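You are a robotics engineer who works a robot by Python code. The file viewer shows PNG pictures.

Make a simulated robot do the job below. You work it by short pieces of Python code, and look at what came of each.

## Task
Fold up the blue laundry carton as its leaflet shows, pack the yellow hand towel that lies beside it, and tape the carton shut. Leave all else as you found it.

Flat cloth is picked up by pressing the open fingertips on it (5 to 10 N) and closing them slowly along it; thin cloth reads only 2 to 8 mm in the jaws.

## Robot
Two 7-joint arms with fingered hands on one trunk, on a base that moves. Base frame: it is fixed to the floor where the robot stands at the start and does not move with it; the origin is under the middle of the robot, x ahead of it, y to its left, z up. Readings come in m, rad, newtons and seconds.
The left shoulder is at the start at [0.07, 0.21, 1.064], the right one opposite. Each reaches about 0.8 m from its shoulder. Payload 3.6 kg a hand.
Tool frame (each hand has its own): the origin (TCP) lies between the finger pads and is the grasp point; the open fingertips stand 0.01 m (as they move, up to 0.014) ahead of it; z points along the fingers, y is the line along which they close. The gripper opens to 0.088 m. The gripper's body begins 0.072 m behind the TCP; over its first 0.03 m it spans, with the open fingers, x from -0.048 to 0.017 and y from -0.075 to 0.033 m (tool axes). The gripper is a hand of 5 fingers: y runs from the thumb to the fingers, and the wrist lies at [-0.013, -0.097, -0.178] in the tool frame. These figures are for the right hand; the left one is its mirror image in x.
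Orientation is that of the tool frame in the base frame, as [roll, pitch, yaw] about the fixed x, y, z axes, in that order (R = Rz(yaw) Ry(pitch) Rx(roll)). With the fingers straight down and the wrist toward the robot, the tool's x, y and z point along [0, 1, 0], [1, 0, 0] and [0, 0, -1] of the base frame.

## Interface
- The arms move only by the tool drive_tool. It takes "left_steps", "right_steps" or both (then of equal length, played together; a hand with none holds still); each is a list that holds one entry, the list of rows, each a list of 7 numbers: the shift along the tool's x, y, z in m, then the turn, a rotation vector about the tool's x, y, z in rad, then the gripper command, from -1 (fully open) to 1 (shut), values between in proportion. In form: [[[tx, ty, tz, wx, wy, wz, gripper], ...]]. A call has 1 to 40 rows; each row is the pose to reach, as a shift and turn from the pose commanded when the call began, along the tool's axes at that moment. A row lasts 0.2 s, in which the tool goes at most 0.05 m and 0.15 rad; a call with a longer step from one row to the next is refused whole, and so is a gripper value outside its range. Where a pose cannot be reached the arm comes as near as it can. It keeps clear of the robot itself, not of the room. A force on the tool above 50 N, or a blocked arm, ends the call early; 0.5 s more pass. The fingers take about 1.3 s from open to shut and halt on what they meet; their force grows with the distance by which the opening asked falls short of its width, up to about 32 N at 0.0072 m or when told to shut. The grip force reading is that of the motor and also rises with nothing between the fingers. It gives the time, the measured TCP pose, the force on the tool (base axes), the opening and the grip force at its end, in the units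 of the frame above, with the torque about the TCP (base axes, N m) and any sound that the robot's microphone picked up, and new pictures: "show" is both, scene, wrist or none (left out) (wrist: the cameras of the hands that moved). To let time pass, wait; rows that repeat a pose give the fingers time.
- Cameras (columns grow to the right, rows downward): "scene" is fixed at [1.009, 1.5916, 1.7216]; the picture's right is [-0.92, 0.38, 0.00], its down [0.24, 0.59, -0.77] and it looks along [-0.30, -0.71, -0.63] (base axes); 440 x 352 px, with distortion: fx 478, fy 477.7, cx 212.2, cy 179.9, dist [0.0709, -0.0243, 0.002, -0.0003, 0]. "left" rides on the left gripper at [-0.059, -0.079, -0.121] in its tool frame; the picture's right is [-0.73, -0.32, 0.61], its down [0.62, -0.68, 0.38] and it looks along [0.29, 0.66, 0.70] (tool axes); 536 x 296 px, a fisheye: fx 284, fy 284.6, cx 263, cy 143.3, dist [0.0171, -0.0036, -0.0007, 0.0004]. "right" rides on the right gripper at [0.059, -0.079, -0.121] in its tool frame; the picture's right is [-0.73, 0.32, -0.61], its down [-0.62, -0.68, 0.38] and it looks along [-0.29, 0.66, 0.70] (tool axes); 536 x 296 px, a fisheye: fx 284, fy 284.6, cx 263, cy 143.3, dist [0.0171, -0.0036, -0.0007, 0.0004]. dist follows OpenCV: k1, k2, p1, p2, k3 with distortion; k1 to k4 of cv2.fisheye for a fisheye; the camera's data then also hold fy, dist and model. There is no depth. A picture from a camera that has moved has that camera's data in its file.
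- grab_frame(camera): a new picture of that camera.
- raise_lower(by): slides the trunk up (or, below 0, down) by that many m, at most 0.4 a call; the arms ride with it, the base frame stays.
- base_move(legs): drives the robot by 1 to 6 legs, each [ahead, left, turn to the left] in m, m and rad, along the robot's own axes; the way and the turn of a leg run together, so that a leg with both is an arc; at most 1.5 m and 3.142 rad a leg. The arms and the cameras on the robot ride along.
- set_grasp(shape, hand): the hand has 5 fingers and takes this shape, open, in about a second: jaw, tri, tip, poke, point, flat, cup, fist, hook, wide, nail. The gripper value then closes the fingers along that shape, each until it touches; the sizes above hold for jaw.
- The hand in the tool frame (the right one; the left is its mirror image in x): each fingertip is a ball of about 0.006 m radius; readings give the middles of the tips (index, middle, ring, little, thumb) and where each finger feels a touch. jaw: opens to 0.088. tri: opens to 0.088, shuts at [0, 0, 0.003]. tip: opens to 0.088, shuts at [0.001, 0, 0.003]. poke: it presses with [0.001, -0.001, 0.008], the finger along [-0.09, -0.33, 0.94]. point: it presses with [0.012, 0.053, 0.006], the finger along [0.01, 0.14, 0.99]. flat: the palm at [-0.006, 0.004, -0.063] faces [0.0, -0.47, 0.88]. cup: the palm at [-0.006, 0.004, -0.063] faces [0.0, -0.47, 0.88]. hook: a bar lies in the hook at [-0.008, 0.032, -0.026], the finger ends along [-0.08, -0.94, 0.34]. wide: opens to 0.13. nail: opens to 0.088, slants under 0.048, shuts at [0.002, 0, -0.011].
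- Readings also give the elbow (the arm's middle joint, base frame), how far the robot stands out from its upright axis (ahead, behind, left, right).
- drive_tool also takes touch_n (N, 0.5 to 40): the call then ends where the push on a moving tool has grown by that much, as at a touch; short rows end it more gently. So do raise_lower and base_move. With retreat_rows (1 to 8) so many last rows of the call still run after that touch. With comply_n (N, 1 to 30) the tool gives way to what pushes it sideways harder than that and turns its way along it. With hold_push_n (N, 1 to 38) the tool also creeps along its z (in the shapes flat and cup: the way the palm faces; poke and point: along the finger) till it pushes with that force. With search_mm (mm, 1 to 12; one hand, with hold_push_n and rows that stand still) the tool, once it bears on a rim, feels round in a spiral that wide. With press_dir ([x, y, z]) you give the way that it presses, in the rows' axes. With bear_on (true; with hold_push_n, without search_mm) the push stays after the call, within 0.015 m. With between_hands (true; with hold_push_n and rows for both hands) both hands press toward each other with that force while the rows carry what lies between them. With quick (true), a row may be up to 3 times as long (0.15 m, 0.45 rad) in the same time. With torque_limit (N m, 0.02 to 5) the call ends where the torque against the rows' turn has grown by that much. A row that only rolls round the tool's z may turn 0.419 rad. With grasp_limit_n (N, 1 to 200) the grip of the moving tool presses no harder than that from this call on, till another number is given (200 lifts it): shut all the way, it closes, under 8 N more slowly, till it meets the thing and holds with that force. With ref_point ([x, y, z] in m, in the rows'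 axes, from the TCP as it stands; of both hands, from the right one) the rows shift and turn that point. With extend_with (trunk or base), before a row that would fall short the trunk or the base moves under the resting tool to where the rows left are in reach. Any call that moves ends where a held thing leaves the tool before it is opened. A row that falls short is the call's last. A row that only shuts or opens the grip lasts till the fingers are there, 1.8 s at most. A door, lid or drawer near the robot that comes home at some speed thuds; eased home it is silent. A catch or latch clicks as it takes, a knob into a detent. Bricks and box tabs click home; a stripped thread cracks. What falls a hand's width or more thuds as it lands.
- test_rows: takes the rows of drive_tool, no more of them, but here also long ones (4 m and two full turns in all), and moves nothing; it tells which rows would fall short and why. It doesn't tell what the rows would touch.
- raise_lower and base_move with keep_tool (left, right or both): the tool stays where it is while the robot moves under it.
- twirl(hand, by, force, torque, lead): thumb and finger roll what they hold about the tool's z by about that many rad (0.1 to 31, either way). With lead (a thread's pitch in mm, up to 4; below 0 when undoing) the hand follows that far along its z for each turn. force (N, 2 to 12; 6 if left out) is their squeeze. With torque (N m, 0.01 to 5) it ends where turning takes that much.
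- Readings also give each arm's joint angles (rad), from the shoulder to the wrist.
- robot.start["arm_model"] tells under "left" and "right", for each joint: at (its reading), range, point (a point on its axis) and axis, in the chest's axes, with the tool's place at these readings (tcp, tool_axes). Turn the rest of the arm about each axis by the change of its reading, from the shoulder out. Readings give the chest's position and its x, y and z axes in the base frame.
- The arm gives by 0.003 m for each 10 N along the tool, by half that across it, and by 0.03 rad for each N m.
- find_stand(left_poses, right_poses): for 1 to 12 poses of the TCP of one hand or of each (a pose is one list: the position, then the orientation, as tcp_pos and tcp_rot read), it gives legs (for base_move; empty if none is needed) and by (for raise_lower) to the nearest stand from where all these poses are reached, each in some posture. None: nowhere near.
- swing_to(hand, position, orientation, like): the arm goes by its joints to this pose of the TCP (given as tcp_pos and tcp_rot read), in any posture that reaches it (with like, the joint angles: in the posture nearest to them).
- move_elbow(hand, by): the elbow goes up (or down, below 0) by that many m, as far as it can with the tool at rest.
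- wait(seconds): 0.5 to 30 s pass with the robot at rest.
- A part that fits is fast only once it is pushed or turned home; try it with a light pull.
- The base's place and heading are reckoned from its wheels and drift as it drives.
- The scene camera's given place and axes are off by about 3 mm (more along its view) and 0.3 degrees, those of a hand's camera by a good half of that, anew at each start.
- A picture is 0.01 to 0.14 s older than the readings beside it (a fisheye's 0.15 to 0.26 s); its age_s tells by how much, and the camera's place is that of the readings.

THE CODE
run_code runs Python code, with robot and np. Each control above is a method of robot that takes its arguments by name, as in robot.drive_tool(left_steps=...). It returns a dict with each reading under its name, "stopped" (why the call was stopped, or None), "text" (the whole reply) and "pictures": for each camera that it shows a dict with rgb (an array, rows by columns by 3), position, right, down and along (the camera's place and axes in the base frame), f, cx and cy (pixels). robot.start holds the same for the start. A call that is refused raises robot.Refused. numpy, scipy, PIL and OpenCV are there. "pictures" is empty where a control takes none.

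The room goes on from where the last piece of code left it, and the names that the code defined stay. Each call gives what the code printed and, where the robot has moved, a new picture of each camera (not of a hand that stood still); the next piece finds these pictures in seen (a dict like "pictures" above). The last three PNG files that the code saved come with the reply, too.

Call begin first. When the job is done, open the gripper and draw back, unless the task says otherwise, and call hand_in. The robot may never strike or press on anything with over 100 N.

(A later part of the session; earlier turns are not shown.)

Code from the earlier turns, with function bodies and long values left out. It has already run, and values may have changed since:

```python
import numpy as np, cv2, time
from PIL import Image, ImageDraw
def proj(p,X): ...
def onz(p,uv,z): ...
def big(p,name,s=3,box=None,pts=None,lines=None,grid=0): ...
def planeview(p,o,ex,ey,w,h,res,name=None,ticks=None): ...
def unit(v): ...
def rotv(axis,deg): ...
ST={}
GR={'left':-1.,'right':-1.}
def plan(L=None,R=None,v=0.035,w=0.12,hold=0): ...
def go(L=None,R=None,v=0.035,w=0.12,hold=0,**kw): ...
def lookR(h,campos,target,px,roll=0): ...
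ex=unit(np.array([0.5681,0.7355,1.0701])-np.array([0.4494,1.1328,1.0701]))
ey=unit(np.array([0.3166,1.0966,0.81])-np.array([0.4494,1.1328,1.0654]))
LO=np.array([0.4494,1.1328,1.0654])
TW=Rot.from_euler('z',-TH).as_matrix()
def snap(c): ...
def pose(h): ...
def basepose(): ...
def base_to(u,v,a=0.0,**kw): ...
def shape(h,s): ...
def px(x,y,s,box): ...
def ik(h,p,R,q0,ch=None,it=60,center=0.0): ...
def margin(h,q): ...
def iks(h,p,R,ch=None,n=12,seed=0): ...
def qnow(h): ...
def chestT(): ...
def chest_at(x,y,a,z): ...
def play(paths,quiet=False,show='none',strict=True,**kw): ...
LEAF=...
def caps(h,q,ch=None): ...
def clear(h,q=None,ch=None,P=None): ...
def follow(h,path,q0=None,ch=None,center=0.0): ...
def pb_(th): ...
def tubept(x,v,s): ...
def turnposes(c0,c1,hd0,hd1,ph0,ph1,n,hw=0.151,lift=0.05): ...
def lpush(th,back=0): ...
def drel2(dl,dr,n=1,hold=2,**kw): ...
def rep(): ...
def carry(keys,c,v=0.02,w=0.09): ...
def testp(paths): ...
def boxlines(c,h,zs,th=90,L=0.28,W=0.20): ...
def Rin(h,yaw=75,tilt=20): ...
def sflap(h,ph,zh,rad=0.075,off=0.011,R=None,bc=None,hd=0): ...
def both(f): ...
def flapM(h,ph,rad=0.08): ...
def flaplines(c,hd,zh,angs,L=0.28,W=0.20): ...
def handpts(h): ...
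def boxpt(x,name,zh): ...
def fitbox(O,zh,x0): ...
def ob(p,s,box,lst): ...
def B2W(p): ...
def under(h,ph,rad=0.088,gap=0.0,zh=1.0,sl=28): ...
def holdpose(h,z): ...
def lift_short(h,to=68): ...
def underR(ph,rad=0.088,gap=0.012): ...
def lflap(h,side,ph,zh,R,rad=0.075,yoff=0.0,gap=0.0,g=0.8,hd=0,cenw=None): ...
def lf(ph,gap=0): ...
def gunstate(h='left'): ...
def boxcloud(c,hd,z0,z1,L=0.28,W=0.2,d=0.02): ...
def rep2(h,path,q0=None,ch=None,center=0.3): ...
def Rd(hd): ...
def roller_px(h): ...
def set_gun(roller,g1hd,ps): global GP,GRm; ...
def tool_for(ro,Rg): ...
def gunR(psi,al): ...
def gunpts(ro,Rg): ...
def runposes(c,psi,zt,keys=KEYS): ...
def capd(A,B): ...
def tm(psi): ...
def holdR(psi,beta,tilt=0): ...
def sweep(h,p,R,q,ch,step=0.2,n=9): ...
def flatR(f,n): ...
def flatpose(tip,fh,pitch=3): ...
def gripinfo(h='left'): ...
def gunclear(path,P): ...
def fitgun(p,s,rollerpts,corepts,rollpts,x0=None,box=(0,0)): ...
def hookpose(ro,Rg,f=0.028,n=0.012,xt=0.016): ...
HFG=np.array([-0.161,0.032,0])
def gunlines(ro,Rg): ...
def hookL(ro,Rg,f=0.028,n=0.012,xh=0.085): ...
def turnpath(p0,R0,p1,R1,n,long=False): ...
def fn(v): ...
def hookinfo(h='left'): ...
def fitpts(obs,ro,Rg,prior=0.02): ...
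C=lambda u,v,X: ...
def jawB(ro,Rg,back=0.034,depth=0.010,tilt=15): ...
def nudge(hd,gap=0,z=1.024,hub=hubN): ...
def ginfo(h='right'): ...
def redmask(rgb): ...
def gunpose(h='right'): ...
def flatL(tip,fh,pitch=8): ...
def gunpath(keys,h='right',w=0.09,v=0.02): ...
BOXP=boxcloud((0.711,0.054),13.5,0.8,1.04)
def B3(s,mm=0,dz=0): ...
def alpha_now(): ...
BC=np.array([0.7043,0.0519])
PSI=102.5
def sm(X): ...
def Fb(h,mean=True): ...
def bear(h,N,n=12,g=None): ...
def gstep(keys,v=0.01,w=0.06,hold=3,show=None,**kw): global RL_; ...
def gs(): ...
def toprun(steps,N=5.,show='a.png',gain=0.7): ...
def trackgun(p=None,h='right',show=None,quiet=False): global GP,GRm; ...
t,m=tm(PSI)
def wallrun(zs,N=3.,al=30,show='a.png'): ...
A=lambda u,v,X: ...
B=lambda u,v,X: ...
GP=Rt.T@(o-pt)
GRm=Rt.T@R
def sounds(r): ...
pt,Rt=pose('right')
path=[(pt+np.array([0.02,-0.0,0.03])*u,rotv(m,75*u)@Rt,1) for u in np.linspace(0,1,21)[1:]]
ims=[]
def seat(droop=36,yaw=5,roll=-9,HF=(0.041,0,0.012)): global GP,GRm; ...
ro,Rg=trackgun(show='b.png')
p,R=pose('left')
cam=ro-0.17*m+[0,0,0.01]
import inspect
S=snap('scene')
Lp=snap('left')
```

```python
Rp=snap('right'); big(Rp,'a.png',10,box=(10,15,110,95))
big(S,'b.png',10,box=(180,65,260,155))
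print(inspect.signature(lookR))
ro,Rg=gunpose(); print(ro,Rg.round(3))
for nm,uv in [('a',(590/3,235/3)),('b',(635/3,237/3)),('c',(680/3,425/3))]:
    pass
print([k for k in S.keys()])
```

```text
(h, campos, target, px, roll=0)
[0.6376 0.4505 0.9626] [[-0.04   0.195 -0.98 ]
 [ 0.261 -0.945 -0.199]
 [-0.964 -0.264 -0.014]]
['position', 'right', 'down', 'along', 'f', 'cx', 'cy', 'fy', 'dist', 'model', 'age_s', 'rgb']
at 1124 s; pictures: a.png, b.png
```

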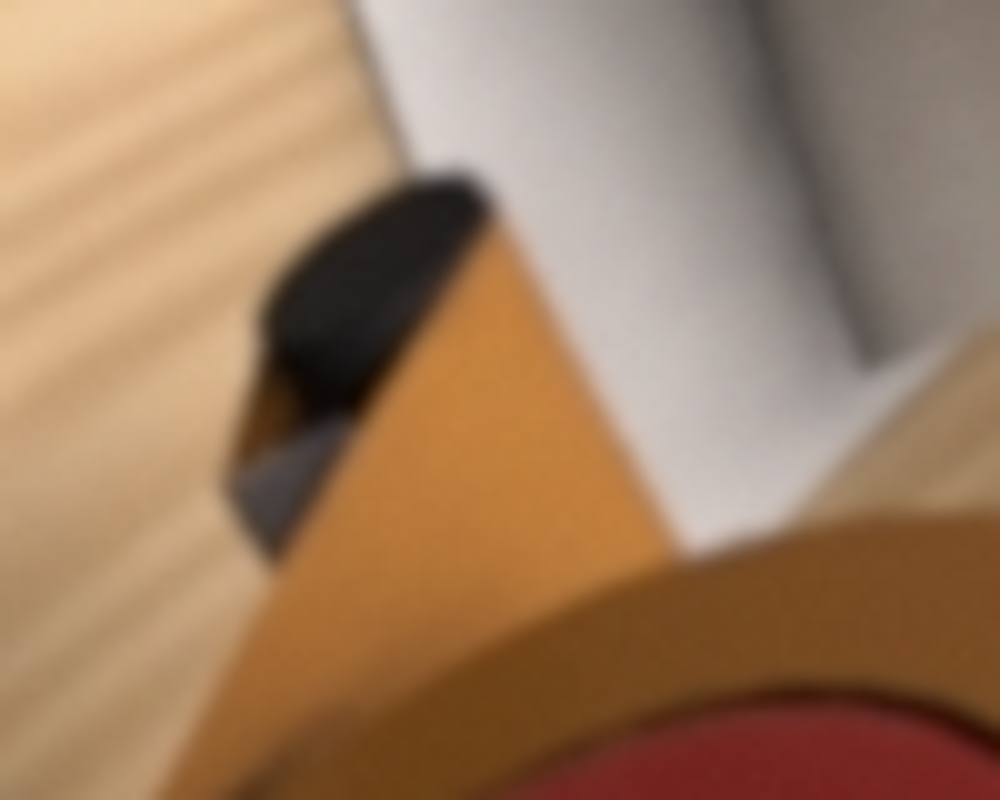

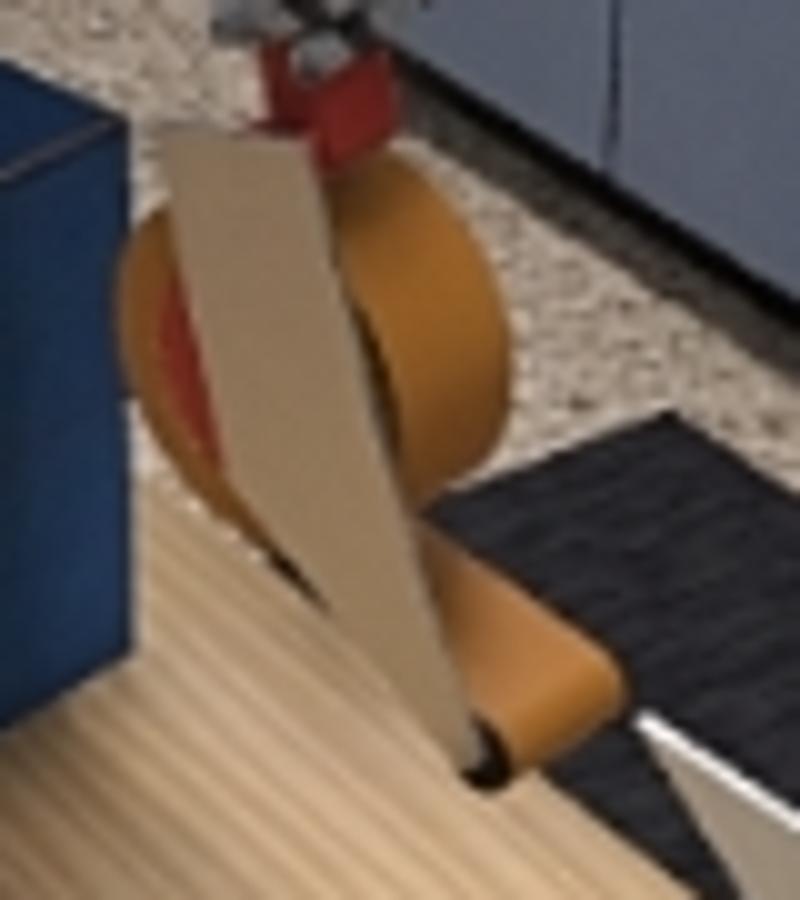

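```python
def ray(p,uv):
    a=onz(p,uv,0.0); b=onz(p,uv,1.0); c=TW@np.array(p['position']) if False else None
    return a,b
def onplane(p,uv,o,n):
    a=onz(p,uv,0.5); b=onz(p,uv,0.9); d=b-a
    return a+d*((o-a)@n)/(d@n)
box=(180,65,260,155)
for nm,xy in [('tl',(160,130)),('tr',(305,143)),('knee',(232,485)),('noseL',(462,772)),('noseR',(480,745)),('noseR2',(470,715)),('rollerbot',(488,788)),('rollerR',(510,760))]:
    X=onplane(S,px(*xy,10,box),ro+Rg@[0,0,-0.029],Rg[:,2]); print(nm,(Rg.T@(X-ro)).round(4))
box=(10,15,110,95)
for nm,xy in [('bladetip',(225,490)),('blade2',(345,420)),('blade3',(272,560)),('rollL',(262,335)),('rollTop',(455,172)),('rollR',(495,215))]:
    for zz in(0.026,-0.026):
        X=onplane(Rp,px(*xy,10,box),ro+Rg@[0,0,zz],Rg[:,2]); print(nm,(Rg.T@(X-ro)).round(4),end=' ')
    print()
```

```text
Traceback (most recent call last):
  File "code197", line 2, in ray
    a=onz(p,uv,0.0); b=onz(p,uv,1.0); c=TW@np.array(p['position']) if False else None
  File "code197", line 2, in ray
    a=onz(p,uv,0.0); b=onz(p,uv,1.0); c=TW@np.array(p['position']) if False else None
  File "code197", line 2, in ray
    a=onz(p,uv,0.0); b=onz(p,uv,1.0); c=TW@np.array(p['position']) if False else None
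RecursionError: maximum recursion depth exceeded
at 1124 s; pictures: none, as the robot has not moved
```

```python
import dis
dis.dis(onz)
users=[k for k,v in list(globals().items()) if callable(v) and hasattr(v,'__code__') and 'ray' in v.__code__.co_names]
print(users)
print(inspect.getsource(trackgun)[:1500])
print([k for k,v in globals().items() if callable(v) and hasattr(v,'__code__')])
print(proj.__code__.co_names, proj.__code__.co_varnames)
import linecache
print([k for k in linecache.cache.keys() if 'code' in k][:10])
```

```text
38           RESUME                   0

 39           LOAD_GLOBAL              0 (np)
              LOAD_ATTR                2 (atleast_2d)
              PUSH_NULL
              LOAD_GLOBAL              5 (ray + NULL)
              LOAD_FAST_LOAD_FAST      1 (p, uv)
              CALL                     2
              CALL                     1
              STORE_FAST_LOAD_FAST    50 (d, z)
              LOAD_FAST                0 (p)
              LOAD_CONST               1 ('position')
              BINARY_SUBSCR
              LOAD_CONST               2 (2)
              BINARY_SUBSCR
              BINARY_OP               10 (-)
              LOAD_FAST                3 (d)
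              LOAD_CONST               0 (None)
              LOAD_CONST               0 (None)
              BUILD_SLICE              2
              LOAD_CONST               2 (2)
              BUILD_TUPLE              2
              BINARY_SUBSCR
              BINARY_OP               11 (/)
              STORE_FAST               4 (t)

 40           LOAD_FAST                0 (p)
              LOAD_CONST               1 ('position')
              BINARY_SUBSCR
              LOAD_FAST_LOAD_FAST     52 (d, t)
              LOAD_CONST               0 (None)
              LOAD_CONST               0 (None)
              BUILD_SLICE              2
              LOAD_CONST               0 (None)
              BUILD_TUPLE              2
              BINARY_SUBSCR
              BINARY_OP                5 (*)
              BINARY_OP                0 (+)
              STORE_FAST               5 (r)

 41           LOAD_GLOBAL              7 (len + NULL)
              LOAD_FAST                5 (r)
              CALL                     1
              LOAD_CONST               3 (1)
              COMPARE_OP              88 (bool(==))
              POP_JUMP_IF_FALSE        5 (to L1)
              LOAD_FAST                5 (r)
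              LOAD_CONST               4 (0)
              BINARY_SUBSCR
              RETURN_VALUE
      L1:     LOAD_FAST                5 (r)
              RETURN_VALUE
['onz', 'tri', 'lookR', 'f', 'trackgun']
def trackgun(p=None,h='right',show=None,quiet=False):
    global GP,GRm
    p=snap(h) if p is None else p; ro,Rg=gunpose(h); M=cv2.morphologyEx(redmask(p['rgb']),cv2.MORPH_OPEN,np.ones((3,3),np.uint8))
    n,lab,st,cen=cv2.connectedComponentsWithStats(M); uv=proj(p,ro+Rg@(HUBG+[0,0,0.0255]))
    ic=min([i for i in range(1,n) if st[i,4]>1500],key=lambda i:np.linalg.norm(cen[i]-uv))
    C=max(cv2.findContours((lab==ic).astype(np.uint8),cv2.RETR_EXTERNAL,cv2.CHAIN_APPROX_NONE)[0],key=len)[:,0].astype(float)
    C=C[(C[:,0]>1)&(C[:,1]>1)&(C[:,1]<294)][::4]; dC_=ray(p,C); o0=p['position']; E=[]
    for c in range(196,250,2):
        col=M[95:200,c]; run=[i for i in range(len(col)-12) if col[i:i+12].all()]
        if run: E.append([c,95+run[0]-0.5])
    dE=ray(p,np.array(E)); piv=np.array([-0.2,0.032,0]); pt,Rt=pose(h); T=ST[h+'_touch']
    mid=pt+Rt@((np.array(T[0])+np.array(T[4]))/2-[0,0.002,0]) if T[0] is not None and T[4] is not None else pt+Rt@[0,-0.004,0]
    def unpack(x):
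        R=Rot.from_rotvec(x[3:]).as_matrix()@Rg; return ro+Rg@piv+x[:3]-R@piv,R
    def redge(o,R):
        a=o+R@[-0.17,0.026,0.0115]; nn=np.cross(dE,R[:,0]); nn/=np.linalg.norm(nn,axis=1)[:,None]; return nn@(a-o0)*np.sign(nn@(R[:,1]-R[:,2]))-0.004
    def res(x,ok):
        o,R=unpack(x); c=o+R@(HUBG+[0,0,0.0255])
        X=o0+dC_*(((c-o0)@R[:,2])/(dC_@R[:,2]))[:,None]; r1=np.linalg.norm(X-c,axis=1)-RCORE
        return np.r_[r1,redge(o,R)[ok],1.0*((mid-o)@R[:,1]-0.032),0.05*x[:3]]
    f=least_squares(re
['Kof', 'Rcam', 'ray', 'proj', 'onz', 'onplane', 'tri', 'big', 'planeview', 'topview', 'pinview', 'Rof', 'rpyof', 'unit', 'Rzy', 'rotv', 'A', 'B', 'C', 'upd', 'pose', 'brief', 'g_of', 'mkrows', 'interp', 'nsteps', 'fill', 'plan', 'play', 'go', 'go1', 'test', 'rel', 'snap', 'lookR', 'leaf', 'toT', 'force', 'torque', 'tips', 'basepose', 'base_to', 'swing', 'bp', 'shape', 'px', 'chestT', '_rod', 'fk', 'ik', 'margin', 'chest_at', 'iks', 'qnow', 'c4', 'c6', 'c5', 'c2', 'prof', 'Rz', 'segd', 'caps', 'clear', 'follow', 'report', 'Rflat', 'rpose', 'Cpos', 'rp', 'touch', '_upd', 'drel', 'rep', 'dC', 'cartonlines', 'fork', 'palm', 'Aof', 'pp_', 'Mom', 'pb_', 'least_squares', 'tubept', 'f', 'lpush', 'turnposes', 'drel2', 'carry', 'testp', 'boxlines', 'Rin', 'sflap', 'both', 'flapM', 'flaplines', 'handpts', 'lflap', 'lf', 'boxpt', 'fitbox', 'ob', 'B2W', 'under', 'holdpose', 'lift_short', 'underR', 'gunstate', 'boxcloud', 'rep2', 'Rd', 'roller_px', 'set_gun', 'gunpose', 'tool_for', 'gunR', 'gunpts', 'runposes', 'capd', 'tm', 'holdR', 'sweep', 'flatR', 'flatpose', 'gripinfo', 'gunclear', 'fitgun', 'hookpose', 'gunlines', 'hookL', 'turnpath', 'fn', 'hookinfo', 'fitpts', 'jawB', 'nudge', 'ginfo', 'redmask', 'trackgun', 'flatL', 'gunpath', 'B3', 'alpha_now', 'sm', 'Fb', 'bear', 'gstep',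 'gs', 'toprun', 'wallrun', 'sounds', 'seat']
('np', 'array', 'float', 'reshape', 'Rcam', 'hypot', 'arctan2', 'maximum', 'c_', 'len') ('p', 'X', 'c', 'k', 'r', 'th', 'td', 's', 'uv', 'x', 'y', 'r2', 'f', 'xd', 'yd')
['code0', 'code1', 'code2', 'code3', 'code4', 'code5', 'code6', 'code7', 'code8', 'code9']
at 1124 s; pictures: none, as the robot has not moved
```

```python
import re
def findsrc(name):
    out=[]
    for k in sorted([k for k in linecache.cache if re.fullmatch(r'code\d+',k)],key=lambda s:int(s[4:])):
        L=linecache.cache[k][2]
        for i,l in enumerate(L):
            if l.startswith('def %s('%name):
                j=i+1
                while j<len(L) and (L[j].startswith(' ') or not L[j].strip()): j+=1
                out.append((k,''.join(x if x.endswith('\n') else x+'\n' for x in L[i:j])))
    return out
for k,s_ in findsrc('ray'): print(k); print(s_)
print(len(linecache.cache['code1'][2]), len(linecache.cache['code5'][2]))
```

```text
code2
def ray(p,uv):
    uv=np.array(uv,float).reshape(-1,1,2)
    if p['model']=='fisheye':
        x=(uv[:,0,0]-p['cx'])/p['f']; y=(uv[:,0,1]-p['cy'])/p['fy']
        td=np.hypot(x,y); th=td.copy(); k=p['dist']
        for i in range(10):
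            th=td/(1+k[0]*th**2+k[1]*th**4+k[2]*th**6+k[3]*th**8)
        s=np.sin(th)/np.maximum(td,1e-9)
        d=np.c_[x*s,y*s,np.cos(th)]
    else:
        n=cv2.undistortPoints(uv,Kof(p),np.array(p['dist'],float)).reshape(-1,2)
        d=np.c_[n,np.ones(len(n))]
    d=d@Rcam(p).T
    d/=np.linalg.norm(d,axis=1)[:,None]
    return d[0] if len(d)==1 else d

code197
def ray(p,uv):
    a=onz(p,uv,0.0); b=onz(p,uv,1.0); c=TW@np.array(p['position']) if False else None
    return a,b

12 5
at 1124 s; pictures: none, as the robot has not moved
```

```python
exec(findsrc('ray')[0][1])
def onplane(p,uv,o,n):
    d=ray(p,uv); a=p['position']; return a+d*((o-a)@n)/(d@n)
ro,Rg=gunpose()
box=(180,65,260,155)
for nm,xy in [('tl',(160,130)),('tr',(305,143)),('knee',(232,485)),('noseL',(462,772)),('noseR',(480,745)),('noseR2',(470,715)),('rollerbot',(488,788)),('rollerR',(510,760))]:
    X=onplane(S,px(*xy,10,box),ro+Rg@[0,0,-0.029],Rg[:,2]); print(nm,(Rg.T@(X-ro)).round(4))
box=(10,15,110,95)
for nm,xy in [('bladetip',(225,490)),('blade2',(345,420)),('blade3',(272,560)),('rollL',(262,335)),('rollTop',(455,172)),('rollR',(495,215))]:
    for zz in(0.026,-0.026):
        X=onplane(Rp,px(*xy,10,box),ro+Rg@[0,0,zz],Rg[:,2]); print(nm,(Rg.T@(X-ro)).round(4),end=' ')
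    print()
for n in ['go','plan','play','rel','base_to','swing','lookR','follow','ik','iks']: print(findsrc(n)[-1][1])
```

```text
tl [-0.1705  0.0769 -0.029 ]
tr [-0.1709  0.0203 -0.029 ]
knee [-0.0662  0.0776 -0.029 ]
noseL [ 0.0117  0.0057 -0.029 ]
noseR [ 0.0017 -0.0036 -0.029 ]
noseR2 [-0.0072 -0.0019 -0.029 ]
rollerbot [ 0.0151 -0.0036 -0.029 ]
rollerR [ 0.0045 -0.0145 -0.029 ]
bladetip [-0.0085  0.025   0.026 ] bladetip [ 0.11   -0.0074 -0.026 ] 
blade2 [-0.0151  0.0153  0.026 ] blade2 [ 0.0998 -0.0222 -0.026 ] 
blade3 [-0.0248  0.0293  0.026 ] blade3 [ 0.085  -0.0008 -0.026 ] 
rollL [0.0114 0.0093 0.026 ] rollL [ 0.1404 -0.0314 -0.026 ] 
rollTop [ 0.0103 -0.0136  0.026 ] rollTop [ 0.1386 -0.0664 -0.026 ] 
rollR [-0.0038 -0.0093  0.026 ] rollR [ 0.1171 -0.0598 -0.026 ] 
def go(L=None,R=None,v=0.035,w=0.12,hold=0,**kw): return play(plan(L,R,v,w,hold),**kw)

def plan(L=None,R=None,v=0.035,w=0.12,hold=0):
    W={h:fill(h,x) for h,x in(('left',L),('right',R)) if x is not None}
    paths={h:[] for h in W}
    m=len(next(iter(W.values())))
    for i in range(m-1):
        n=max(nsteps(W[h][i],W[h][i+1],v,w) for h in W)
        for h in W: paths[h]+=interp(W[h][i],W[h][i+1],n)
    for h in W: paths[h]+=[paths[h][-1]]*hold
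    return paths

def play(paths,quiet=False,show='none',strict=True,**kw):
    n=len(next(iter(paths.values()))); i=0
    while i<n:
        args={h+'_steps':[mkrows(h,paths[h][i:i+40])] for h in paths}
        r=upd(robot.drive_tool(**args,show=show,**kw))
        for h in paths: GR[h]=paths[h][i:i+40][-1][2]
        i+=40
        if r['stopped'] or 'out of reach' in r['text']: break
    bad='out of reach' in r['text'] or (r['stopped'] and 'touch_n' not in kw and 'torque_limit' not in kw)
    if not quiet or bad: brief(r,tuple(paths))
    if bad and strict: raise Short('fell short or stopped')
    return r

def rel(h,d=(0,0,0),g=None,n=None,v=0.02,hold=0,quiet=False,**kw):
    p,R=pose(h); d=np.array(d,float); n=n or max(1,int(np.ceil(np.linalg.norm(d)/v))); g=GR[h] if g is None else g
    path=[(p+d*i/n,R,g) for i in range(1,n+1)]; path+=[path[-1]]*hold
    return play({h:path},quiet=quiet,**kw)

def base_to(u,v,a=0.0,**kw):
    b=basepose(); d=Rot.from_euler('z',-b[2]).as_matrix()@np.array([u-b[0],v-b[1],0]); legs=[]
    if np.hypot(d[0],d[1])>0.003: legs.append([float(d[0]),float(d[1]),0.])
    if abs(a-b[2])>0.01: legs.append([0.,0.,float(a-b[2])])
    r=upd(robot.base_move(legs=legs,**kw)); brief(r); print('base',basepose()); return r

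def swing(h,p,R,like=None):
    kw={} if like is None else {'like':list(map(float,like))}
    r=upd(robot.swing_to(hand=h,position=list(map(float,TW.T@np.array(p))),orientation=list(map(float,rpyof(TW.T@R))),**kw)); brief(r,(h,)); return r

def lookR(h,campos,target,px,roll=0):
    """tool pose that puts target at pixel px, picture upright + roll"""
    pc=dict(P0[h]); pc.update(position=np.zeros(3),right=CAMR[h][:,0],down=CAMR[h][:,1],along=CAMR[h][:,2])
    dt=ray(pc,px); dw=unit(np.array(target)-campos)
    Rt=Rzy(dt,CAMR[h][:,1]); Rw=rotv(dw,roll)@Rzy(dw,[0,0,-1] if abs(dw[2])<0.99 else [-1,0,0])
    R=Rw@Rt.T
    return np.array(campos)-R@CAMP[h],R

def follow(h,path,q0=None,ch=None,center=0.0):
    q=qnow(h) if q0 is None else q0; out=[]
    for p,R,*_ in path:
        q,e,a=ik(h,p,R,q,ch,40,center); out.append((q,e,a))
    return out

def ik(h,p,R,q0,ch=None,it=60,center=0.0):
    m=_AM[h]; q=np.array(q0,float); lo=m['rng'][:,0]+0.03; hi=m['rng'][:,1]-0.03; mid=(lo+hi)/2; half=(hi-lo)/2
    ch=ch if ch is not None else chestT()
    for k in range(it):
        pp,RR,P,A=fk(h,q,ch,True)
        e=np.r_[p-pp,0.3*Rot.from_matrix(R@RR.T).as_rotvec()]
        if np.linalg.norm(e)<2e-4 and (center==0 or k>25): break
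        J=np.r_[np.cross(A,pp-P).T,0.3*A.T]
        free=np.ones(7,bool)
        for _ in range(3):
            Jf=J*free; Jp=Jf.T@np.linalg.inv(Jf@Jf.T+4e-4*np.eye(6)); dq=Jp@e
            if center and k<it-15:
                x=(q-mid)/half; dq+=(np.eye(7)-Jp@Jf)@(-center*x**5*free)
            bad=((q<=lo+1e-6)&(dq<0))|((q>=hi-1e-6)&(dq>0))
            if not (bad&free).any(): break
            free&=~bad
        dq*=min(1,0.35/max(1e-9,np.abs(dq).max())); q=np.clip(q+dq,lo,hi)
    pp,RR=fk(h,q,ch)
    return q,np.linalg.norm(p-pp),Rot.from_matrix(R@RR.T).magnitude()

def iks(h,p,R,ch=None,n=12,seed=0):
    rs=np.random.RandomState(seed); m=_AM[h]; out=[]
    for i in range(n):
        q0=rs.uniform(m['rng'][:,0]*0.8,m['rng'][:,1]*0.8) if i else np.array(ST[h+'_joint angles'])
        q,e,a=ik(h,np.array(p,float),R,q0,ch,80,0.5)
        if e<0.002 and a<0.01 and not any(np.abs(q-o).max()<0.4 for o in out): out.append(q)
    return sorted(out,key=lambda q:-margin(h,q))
at 1124 s; pictures: none, as the robot has not moved
```

```python
import os,glob
print(os.getcwd(),[(f,os.path.getsize(f)) for f in glob.glob('*')])
print(findsrc('leaf')[-1][1])
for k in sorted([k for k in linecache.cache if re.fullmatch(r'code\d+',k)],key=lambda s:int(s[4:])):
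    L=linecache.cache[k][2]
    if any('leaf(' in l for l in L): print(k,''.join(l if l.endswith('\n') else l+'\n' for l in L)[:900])
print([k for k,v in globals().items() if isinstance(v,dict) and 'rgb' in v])
```

```text
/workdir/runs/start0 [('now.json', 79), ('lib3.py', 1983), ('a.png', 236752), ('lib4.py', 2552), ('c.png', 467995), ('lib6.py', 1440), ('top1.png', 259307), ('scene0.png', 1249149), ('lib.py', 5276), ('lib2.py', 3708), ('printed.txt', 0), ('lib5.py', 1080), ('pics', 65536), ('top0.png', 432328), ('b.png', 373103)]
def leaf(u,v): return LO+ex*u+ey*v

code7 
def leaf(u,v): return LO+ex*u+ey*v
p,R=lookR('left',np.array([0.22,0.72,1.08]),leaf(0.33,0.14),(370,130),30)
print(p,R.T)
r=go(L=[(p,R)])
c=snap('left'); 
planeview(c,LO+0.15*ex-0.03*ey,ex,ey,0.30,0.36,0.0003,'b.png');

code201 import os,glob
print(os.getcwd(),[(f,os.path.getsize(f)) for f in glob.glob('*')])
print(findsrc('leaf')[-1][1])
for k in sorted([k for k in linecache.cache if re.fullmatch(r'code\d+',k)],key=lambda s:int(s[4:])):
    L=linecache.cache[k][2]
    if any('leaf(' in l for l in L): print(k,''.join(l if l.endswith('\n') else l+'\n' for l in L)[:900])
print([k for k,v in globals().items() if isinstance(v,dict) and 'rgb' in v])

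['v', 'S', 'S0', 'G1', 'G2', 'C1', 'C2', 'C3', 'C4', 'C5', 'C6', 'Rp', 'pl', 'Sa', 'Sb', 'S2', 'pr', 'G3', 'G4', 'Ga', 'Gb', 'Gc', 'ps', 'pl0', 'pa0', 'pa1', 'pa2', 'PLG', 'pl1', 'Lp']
at 1124 s; pictures: none, as the robot has not moved
```

```python
print(pose('left'),pose('right'),basepose(),chestT())
print(LO,ex,ey, LEAF.min(0),LEAF.max(0))
for n in ['planeview','clear','caps','capd','chest_at','boxcloud','Rin','Rd','lpush','turnposes','testp','shape','big','topview']: print(findsrc(n)[-1][1] if findsrc(n) else n+' ?')
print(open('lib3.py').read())
```

```text
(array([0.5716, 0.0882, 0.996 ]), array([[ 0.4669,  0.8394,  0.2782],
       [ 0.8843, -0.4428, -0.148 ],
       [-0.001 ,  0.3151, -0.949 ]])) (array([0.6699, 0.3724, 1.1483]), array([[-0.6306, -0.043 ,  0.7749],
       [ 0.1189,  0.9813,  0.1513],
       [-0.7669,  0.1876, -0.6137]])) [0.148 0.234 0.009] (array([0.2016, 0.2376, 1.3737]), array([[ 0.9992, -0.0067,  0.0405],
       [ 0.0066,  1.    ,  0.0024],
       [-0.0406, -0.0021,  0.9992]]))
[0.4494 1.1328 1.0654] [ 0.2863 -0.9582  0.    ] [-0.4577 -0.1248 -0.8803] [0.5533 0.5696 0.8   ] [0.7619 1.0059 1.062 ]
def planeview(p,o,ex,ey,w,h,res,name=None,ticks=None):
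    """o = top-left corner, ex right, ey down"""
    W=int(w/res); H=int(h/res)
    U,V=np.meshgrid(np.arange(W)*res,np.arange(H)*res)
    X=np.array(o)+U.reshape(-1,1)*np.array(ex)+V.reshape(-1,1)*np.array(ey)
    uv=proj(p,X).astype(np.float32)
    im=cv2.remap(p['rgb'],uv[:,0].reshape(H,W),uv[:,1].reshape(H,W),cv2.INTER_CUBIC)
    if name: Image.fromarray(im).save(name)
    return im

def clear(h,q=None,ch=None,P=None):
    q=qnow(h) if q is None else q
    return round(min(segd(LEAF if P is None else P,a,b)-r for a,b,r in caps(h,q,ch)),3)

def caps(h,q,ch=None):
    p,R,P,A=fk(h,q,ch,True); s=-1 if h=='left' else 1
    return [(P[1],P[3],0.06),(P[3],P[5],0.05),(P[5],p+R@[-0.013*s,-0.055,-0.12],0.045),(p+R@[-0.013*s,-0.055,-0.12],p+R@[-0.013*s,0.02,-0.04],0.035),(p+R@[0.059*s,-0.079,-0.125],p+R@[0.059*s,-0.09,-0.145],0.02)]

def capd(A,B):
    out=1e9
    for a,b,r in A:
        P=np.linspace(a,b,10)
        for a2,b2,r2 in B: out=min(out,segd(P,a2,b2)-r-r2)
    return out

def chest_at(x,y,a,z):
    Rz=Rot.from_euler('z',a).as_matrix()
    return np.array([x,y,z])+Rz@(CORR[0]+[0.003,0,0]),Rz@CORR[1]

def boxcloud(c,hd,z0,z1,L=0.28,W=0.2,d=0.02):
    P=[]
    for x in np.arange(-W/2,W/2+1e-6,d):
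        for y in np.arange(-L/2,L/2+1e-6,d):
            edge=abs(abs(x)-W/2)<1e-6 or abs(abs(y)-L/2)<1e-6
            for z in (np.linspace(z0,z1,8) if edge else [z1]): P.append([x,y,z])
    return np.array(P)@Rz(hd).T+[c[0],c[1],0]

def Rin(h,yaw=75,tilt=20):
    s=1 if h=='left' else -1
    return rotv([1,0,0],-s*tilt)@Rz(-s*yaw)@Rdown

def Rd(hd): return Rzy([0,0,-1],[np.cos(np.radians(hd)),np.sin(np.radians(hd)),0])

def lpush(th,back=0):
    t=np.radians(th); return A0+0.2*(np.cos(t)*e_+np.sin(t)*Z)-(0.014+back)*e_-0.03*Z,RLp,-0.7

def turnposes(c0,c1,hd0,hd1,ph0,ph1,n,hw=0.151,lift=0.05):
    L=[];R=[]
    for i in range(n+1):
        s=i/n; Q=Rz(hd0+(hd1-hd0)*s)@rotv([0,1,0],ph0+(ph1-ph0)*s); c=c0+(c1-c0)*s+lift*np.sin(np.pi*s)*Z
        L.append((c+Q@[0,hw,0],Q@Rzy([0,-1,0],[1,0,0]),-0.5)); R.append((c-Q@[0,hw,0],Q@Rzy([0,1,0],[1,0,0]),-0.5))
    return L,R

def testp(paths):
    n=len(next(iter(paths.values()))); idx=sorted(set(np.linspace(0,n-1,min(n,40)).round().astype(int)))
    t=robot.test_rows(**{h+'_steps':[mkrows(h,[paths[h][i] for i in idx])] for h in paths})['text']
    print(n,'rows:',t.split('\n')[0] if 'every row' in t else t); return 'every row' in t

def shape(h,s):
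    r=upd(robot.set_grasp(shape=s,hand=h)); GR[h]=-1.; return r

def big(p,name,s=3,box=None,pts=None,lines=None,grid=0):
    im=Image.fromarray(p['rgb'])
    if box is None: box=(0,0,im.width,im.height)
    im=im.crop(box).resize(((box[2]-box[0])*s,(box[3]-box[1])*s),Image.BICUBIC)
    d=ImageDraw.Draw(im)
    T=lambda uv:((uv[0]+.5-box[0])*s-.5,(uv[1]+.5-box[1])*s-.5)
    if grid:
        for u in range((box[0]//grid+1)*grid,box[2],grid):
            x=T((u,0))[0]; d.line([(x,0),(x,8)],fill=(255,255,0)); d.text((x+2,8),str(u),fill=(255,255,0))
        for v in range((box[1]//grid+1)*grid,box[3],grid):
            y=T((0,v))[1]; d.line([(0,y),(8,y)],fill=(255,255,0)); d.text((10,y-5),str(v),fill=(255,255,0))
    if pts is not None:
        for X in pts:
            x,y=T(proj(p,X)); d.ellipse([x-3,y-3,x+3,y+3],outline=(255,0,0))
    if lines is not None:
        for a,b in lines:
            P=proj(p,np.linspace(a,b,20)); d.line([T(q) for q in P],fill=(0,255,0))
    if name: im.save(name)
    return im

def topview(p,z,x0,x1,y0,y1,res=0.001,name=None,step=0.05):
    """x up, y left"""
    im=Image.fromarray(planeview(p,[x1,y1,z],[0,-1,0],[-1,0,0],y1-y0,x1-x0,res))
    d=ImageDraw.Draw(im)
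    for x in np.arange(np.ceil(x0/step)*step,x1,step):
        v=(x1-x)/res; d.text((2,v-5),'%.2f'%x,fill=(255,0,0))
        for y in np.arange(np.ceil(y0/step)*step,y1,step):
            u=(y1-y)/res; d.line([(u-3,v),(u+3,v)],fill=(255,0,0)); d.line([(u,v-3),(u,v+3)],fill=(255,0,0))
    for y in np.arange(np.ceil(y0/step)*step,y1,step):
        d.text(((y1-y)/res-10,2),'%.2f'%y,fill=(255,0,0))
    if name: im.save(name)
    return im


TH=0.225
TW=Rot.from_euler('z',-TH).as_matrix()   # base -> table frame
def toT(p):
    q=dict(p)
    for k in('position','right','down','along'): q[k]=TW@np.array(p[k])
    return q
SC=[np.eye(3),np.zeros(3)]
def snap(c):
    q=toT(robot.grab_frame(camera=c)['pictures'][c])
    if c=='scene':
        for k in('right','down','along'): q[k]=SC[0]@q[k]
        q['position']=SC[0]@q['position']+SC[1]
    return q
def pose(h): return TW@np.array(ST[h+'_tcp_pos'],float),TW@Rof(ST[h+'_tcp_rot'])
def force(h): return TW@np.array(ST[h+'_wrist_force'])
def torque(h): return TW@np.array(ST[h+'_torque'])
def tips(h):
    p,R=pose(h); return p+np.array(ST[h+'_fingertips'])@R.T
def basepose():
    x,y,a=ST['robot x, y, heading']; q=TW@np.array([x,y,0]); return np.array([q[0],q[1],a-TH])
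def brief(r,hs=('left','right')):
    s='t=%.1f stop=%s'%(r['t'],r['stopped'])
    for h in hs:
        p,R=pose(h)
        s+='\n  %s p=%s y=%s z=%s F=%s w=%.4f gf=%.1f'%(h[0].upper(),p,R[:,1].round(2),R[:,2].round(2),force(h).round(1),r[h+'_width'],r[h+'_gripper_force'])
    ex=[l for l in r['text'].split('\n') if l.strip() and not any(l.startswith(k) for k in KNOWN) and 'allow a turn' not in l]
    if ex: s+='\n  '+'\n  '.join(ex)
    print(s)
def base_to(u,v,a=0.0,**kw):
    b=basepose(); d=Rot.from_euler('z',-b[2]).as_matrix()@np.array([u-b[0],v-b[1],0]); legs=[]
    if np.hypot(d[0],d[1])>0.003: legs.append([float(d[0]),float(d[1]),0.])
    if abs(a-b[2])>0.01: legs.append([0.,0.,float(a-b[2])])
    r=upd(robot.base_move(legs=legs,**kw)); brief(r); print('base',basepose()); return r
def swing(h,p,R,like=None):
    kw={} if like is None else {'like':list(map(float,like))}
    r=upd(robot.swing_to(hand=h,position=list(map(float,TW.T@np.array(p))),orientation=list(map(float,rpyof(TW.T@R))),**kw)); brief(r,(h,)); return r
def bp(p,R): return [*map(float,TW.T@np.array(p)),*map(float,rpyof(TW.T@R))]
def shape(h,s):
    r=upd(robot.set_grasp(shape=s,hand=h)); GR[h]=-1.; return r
at 1124 s; pictures: none, as the robot has not moved
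```

```python
BOXP=boxcloud(BC,PSI-90,0.8,1.005)
path=gunpath([(B3(0.30,0.0,0.06),gunR(PSI,100)),(B3(0.0,0.0,0.07),gunR(PSI-10,100)),(B3(-0.10,0.0,0.07),gunR(PSI-25,100))],v=0.03)
o=rep2('right',path); print(gunclear(path,LEAF),gunclear(path,BOXP), min(capd(caps('right',x[0]),caps('left',qnow('left'))) for x in o))
testp({'right':path})
```

```text
right err 0.000 0.000 marg 0.27 leaf 0.229 box 0.191 qend [ 0.94  1.5  -0.87  2.01  1.43 -0.52 -0.91]
0.129 0.062 0.050181628431789416
20 rows: every row is in reach
at 1124 s; pictures: scene
```

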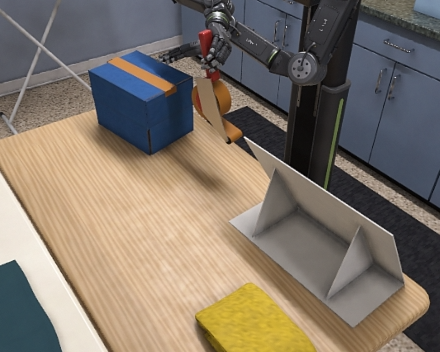

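```python
p,R=pose('left')
pl=plan(L=[(p+[-0.08,0.06,0.0],R,GR['left'])],v=0.02); rep2('left',pl['left']); print(capd(caps('right',qnow('right')),caps('left',follow('left',pl['left'])[-1][0])))
play(pl)
play({'right':path})
trackgun()
big(snap('scene'),'a.png',2)
```

```text
left err 0.000 0.000 marg 0.31 leaf 0.337 box 0.005 qend [-0.21  0.11 -0.96  2.12 -0.54 -1.02  0.48]
0.08673454749504413
t=1126.2
  L p=[0.492  0.1486 0.9949] y=[ 0.84 -0.44  0.32] z=[ 0.28 -0.15 -0.95] F=[-0.3  0.6 -0.7] w=0.0000 gf=0.0 q=[ 0.2  0.3 -1.4  2.1 -0.5 -1.3  1. ]
  right_touch: [[0.0052, 0.0111, 0.0046], [-0.0057, 0.0104, -0.0044], [-0.0219, 0.0093, -0.0142], -, [0.0007, -0.0121, 0.0022]]
t=1131.8
  R p=[ 0.7283 -0.1116  1.2723] y=[0.36 0.93 0.09] z=[ 0.75 -0.23 -0.62] F=[ 1.  -0.3 -4.4] w=0.0084 gf=31.9 q=[ 1.6  1.5 -1.6  2.   1.4 -0.5 -0.9]
  right_touch: [[0.005, 0.0107, 0.0043], [-0.006, 0.0098, -0.0041], [-0.0218, 0.0077, -0.015], -, [0.0009, -0.0119, 0.0018]]
  trk 0.0003/0 hand: droop 35.5 yaw 6.8 roll -8.1 HF [ 0.044 -0.     0.014] | roller s -0.0909 m 0.0020 z 0.0740 alpha 101.9 skew 25.6 lean 1.3
at 1132 s; pictures: scene, right, left, a.png
```

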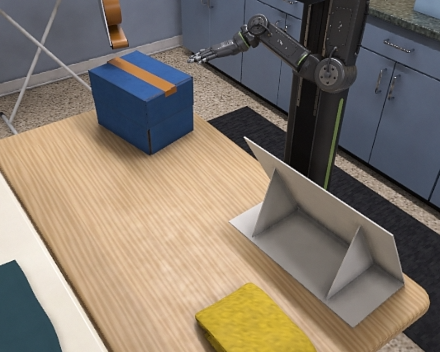

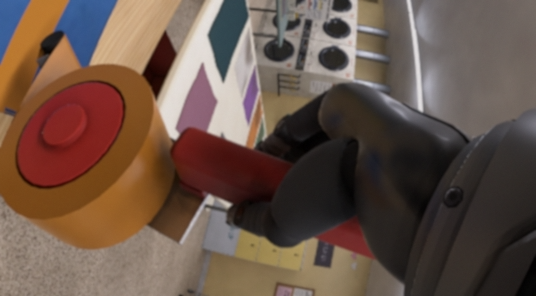

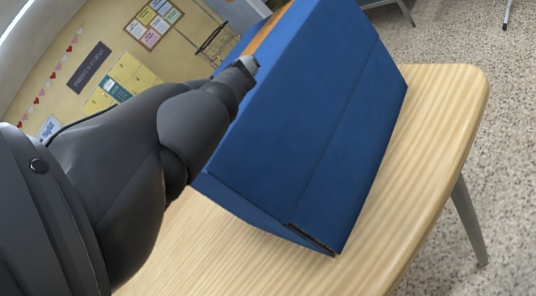

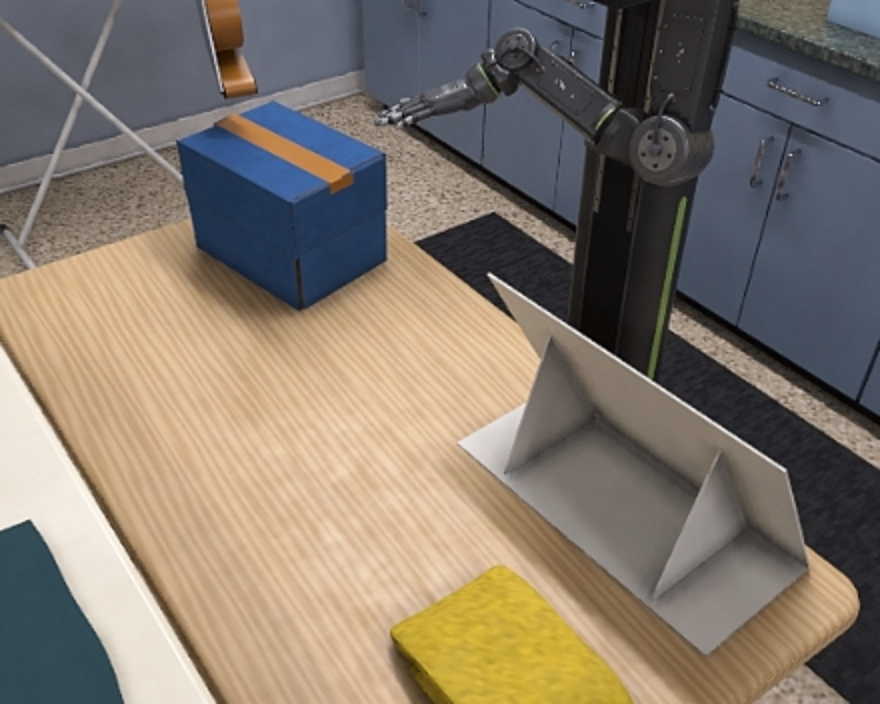

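```python
LOt=TW@LO; ext=TW@np.array([0.2863,-0.9582,0]); eyt=TW@np.array([-0.4577,-0.1248,-0.8803]); print(LOt,ext,eyt)
tg=LOt+0.27*ext+0.14*eyt; print(tg)
best=[]
for cam in ([0.36,0.70,1.10],[0.36,0.62,1.10],[0.33,0.66,1.15]):
  for roll in(0,30,60,90,-30):
    p,R=lookR('left',np.array(cam),tg,(400,140),roll)
    pl=plan(L=[(p,R,GR['left'])]); o=follow('left',pl['left'],center=0.3)
    print(cam,roll,p.round(2),R[:,2].round(2),'err %.3f marg %.2f leaf %.3f box %.3f'%(max(x[1] for x in o),min(margin('left',x[0]) for x in o),min(clear('left',x[0]) for x in o),min(clear('left',x[0],None,BOXP) for x in o)))
```

```text
[0.6908 1.004  1.0654] [ 0.0653 -0.9979  0.    ] [-0.474  -0.0195 -0.8803]
[0.6421 0.7318 0.9422]
[0.36, 0.7, 1.1] 0 [0.46 0.78 1.01] [ 0.61 -0.15 -0.78] err 0.014 marg 0.03 leaf 0.178 box 0.052
[0.36, 0.7, 1.1] 30 [0.47 0.79 1.04] [ 0.56  0.07 -0.83] err 0.002 marg 0.03 leaf 0.178 box 0.051
[0.36, 0.7, 1.1] 60 [0.49 0.78 1.07] [ 0.56  0.3  -0.77] err 0.007 marg 0.03 leaf 0.179 box 0.051
[0.36, 0.7, 1.1] 90 [0.51 0.75 1.09] [ 0.63  0.47 -0.62] err 0.017 marg 0.03 leaf 0.178 box 0.051
[0.36, 0.7, 1.1] -30 [0.45 0.75 0.98] [ 0.71 -0.31 -0.64] err 0.006 marg 0.03 leaf 0.176 box 0.052
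[0.36, 0.62, 1.1] 0 [0.44 0.72 1.01] [ 0.65  0.02 -0.76] err 0.030 marg 0.03 leaf 0.199 box 0.054
[0.36, 0.62, 1.1] 30 [0.45 0.73 1.04] [ 0.54  0.22 -0.81] err 0.002 marg 0.03 leaf 0.200 box 0.054
[0.36, 0.62, 1.1] 60 [0.47 0.73 1.07] [ 0.49  0.44 -0.75] err 0.016 marg 0.03 leaf 0.191 box 0.053
[0.36, 0.62, 1.1] 90 [0.49 0.7  1.1 ] [ 0.5   0.62 -0.6 ] err 0.029 marg 0.03 leaf 0.176 box 0.052
[0.36, 0.62, 1.1] -30 [0.43 0.69 0.98] [ 0.78 -0.1  -0.62] err 0.000 marg 0.12 leaf 0.196 box 0.054
[0.33, 0.66, 1.15] 0 [0.41 0.75 1.05] [ 0.57 -0.09 -0.82] err 0.005 marg 0.03 leaf 0.215 box 0.055
[0.33, 0.66, 1.15] 30 [0.43 0.76 1.08] [ 0.49  0.12 -0.86] err 0.020 marg 0.03 leaf 0.206 box 0.055
[0.33, 0.66, 1.15] 60 [0.45 0.75 1.11] [ 0.47  0.35 -0.81] err 0.034 marg 0.03 leaf 0.195 box 0.054
[0.33, 0.66, 1.15] 90 [0.47 0.72 1.13] [ 0.53  0.53 -0.67] err 0.047 marg 0.03 leaf 0.183 box 0.054
[0.33, 0.66, 1.15] -30 [0.4  0.72 1.02] [ 0.69 -0.23 -0.68] err 0.060 marg 0.03 leaf 0.199 box 0.056
at 1132 s; pictures: none, as the robot has not moved
```

```python
p,R=lookR('left',np.array([0.36,0.62,1.1]),tg,(400,140),-30)
go(L=[(p,R,GR['left'])])
shape('left','jaw')
c=snap('left'); planeview(c,LOt+0.13*ext-0.03*eyt,ext,eyt,0.33,0.36,0.0003,'b.png'); big(c,'a.png',2)
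```

```text
t=1135.5
  L p=[0.4321 0.6942 0.9819] y=[0.19 0.98 0.06] z=[ 0.78 -0.11 -0.62] F=[ 0.5 -0.3 -0.6] w=0.0000 gf=0.0 q=[-1.2  0.7  0.2  2.1 -0.9 -0.7  3.1]
  right_touch: [[0.0065, 0.0112, 0.0035], [-0.006, 0.0108, -0.0032], [-0.0214, 0.0075, -0.0149], -, [0.0007, -0.0118, 0.0026]]
at 1136 s; pictures: scene, left, b.png, a.png
```

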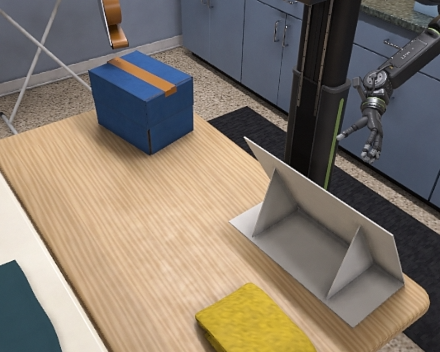

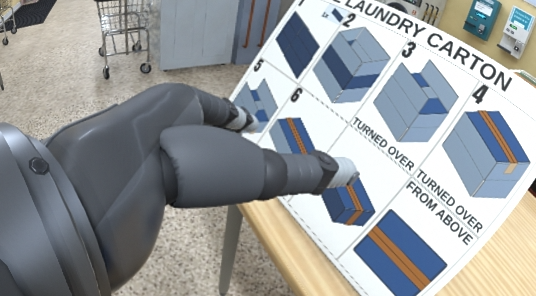

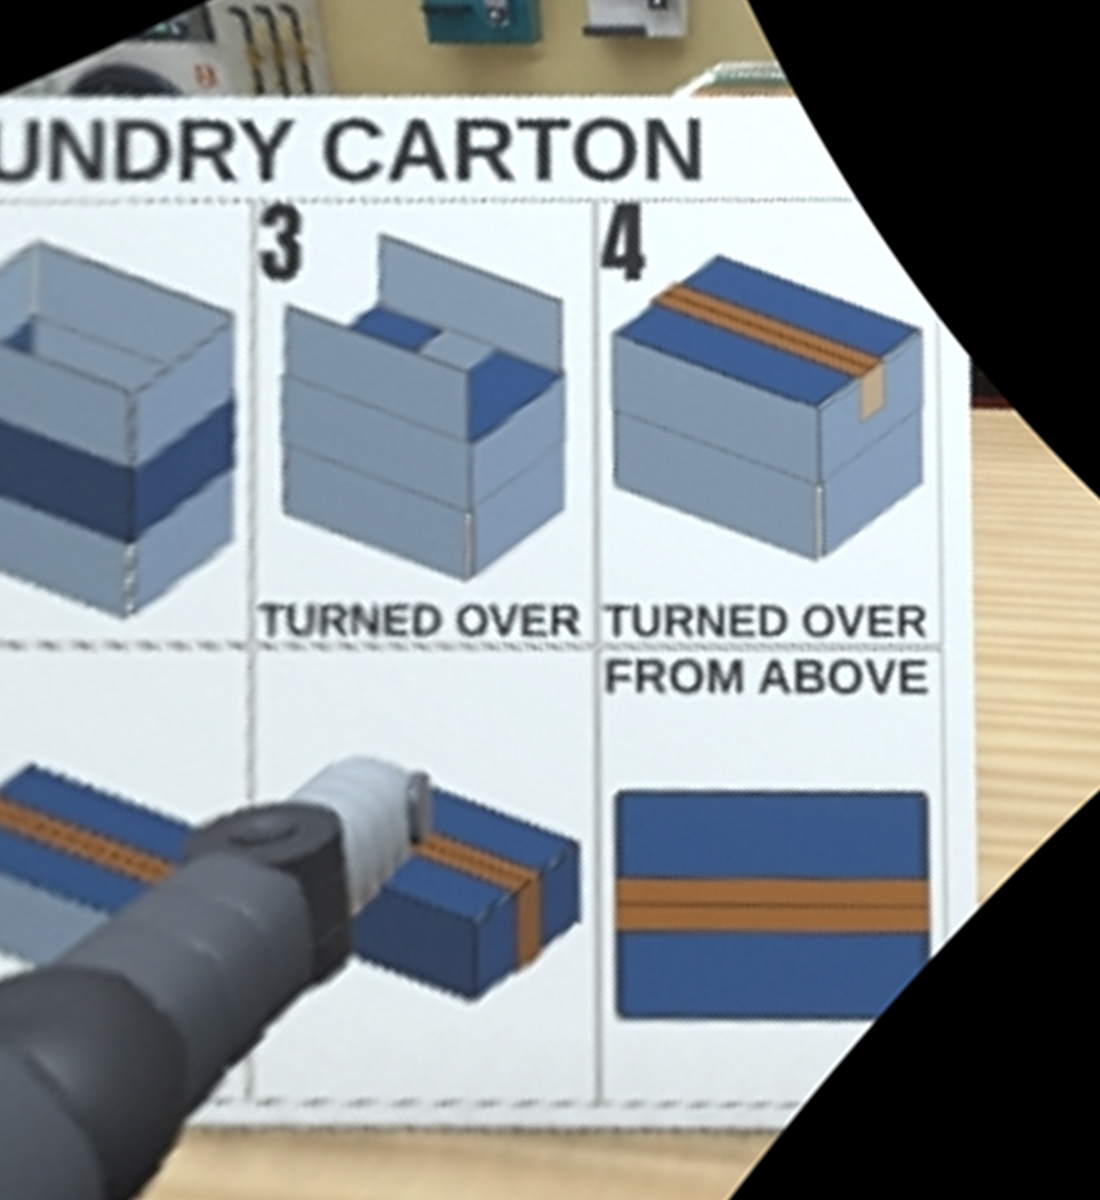

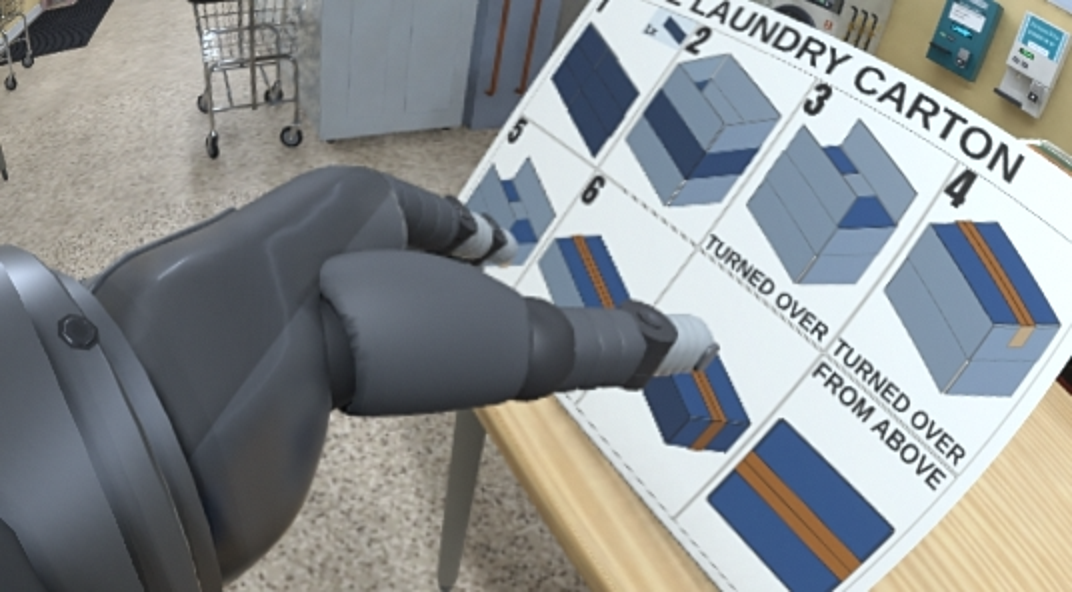

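```python
print([ (k,v) for k,v in ST.items() if 'stands' in k or 'out' in k])
ch=chest_at(0.18,0.08,0,1.376)
q0=None
for hd in range(60,-131,-20):
    R=Rd(hd); p=B3(0,0,0.0)
    Q=iks('left',p,R,ch,n=8); print(hd,[(q.round(1).tolist(),round(margin('left',q),2)) for q in Q[:2]])
for ro_ in([0.86,-0.10,1.08],[0.9,-0.08,1.05]):
    p,R=tool_for(ro_,gunR(PSI-20,100)); q,e,a=ik('right',p,R,qnow('right'),ch,80,0.3); print(q.round(2),e,margin('right',q))
```

```text
[('stands out', [0.61, 0.266, 0.527, 0.579]), ("left joints allow a turn about the tool's z of", [0.349, -1.92]), ("right joints allow a turn about the tool's z of", [0.175, -2.793]), ('left hand out of reach, approached as far as the arm can', 'row 1 (row 1: joint 4 at its end (1 is at the shoulder); short by 0.027 m and 0.0 rad)'), ('right hand out of reach, approached as far as the arm can', 'row 6 (row 6: joint 4 at its end (1 is at the shoulder); short by 0.01 m and 0.0 rad)')]
60 []
40 [([1.5, -0.1, -2.2, 1.3, 1.1, -1.4, 2.3], 0.03)]
20 [([1.4, 0.1, -2.1, 1.5, 0.8, -1.3, 2.1], 0.09)]
0 [([1.5, 0.1, -2.1, 1.6, -2.4, 1.1, -1.3], 0.31), ([1.3, 0.2, -1.8, 1.6, 0.6, -1.2, 1.7], 0.18)]
-20 [([1.4, 0.3, -1.9, 1.6, -2.5, 0.9, -1.7], 0.35), ([1.1, 0.3, -1.6, 1.6, 0.5, -1.1, 1.2], 0.33)]
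-40 [([1.3, 0.4, -1.9, 1.6, -2.4, 0.7, -2.2], 0.5), ([1.0, 0.4, -1.4, 1.6, 0.7, -0.9, 0.6], 0.47)]
-60 [([1.0, 0.4, -1.4, 1.5, 1.1, -0.8, 0.0], 0.6), ([1.5, 0.3, -2.1, 1.5, -1.8, 0.4, -2.8], 0.25)]
-80 [([1.0, 0.3, -1.3, 1.3, 1.4, -0.9, -0.6], 0.49), ([1.3, 0.3, -1.9, 1.3, -1.3, 0.6, 2.5], 0.46)]
-100 [([1.2, 0.3, -1.6, 1.1, -1.2, 0.9, 2.0], 0.49), ([1.1, 0.3, -1.4, 1.1, 1.7, -1.0, -1.1], 0.38)]
-120 [([1.3, 0.1, -1.7, 0.8, -1.0, 1.2, 1.6], 0.26), ([1.2, 0.1, -1.5, 0.8, 1.9, -1.2, -1.5], 0.17)]
[ 1.43  0.96 -1.34  1.56  1.36 -0.59 -0.96] 1.2690900528908119e-05 0.8260835183397819
[ 1.39  0.8  -1.33  1.35  1.38 -0.54 -1.05] 1.6444916031144618e-05 0.8761821991578259
at 1136 s; pictures: none, as the robot has not moved
```

```python
p,R=pose('left')
pl=plan(L=[(np.array([0.45,0.52,1.10]),R,-1),(np.array([0.62,0.33,1.10]),Rd(0),-1)]); rep2('left',pl['left']); play(pl)
base_to(0.18,0.08,0,keep_tool='right')
trackgun()
path=gunpath([(np.array([0.88,-0.09,1.08]),gunR(PSI-20,100))],v=0.025); rep2('right',path); play({'right':path})
shape('left','wide'); print(ST['left_fingertips'])
trackgun()
```

```text
left err 0.056 0.138 marg 0.03 leaf 0.170 box 0.154 qend [-0.09 -0.37 -0.22  2.25 -0.42 -1.38 -0.07]
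t=1138.8
  L p=[0.445  0.5886 1.055 ] y=[0.18 0.98 0.06] z=[ 0.78 -0.1  -0.62] F=[-0.1 -0.5 -0.2] w=0.0826 gf=0.1 q=[-1.1  0.4  0.2  2.5 -0.8 -0.9  2.5]
  left hand out of reach, approached as far as the arm can: row 5 (row 5: joint 4 at its end (1 is at the shoulder); short by 0.024 m and 0.0 rad)
  right_touch: [[0.0055, 0.0108, 0.0041], [-0.0058, 0.0096, -0.0034], [-0.021, 0.0079, -0.0161], -, [0.0006, -0.0125, 0.0016]]
Traceback (most recent call last):
  File "code208", line 2, in <module>
    pl=plan(L=[(np.array([0.45,0.52,1.10]),R,-1),(np.array([0.62,0.33,1.10]),Rd(0),-1)]); rep2('left',pl['left']); play(pl)
                                                                                                                   ~~~~^^^^
Short: fell short or stopped
at 1139 s; pictures: scene, left
```

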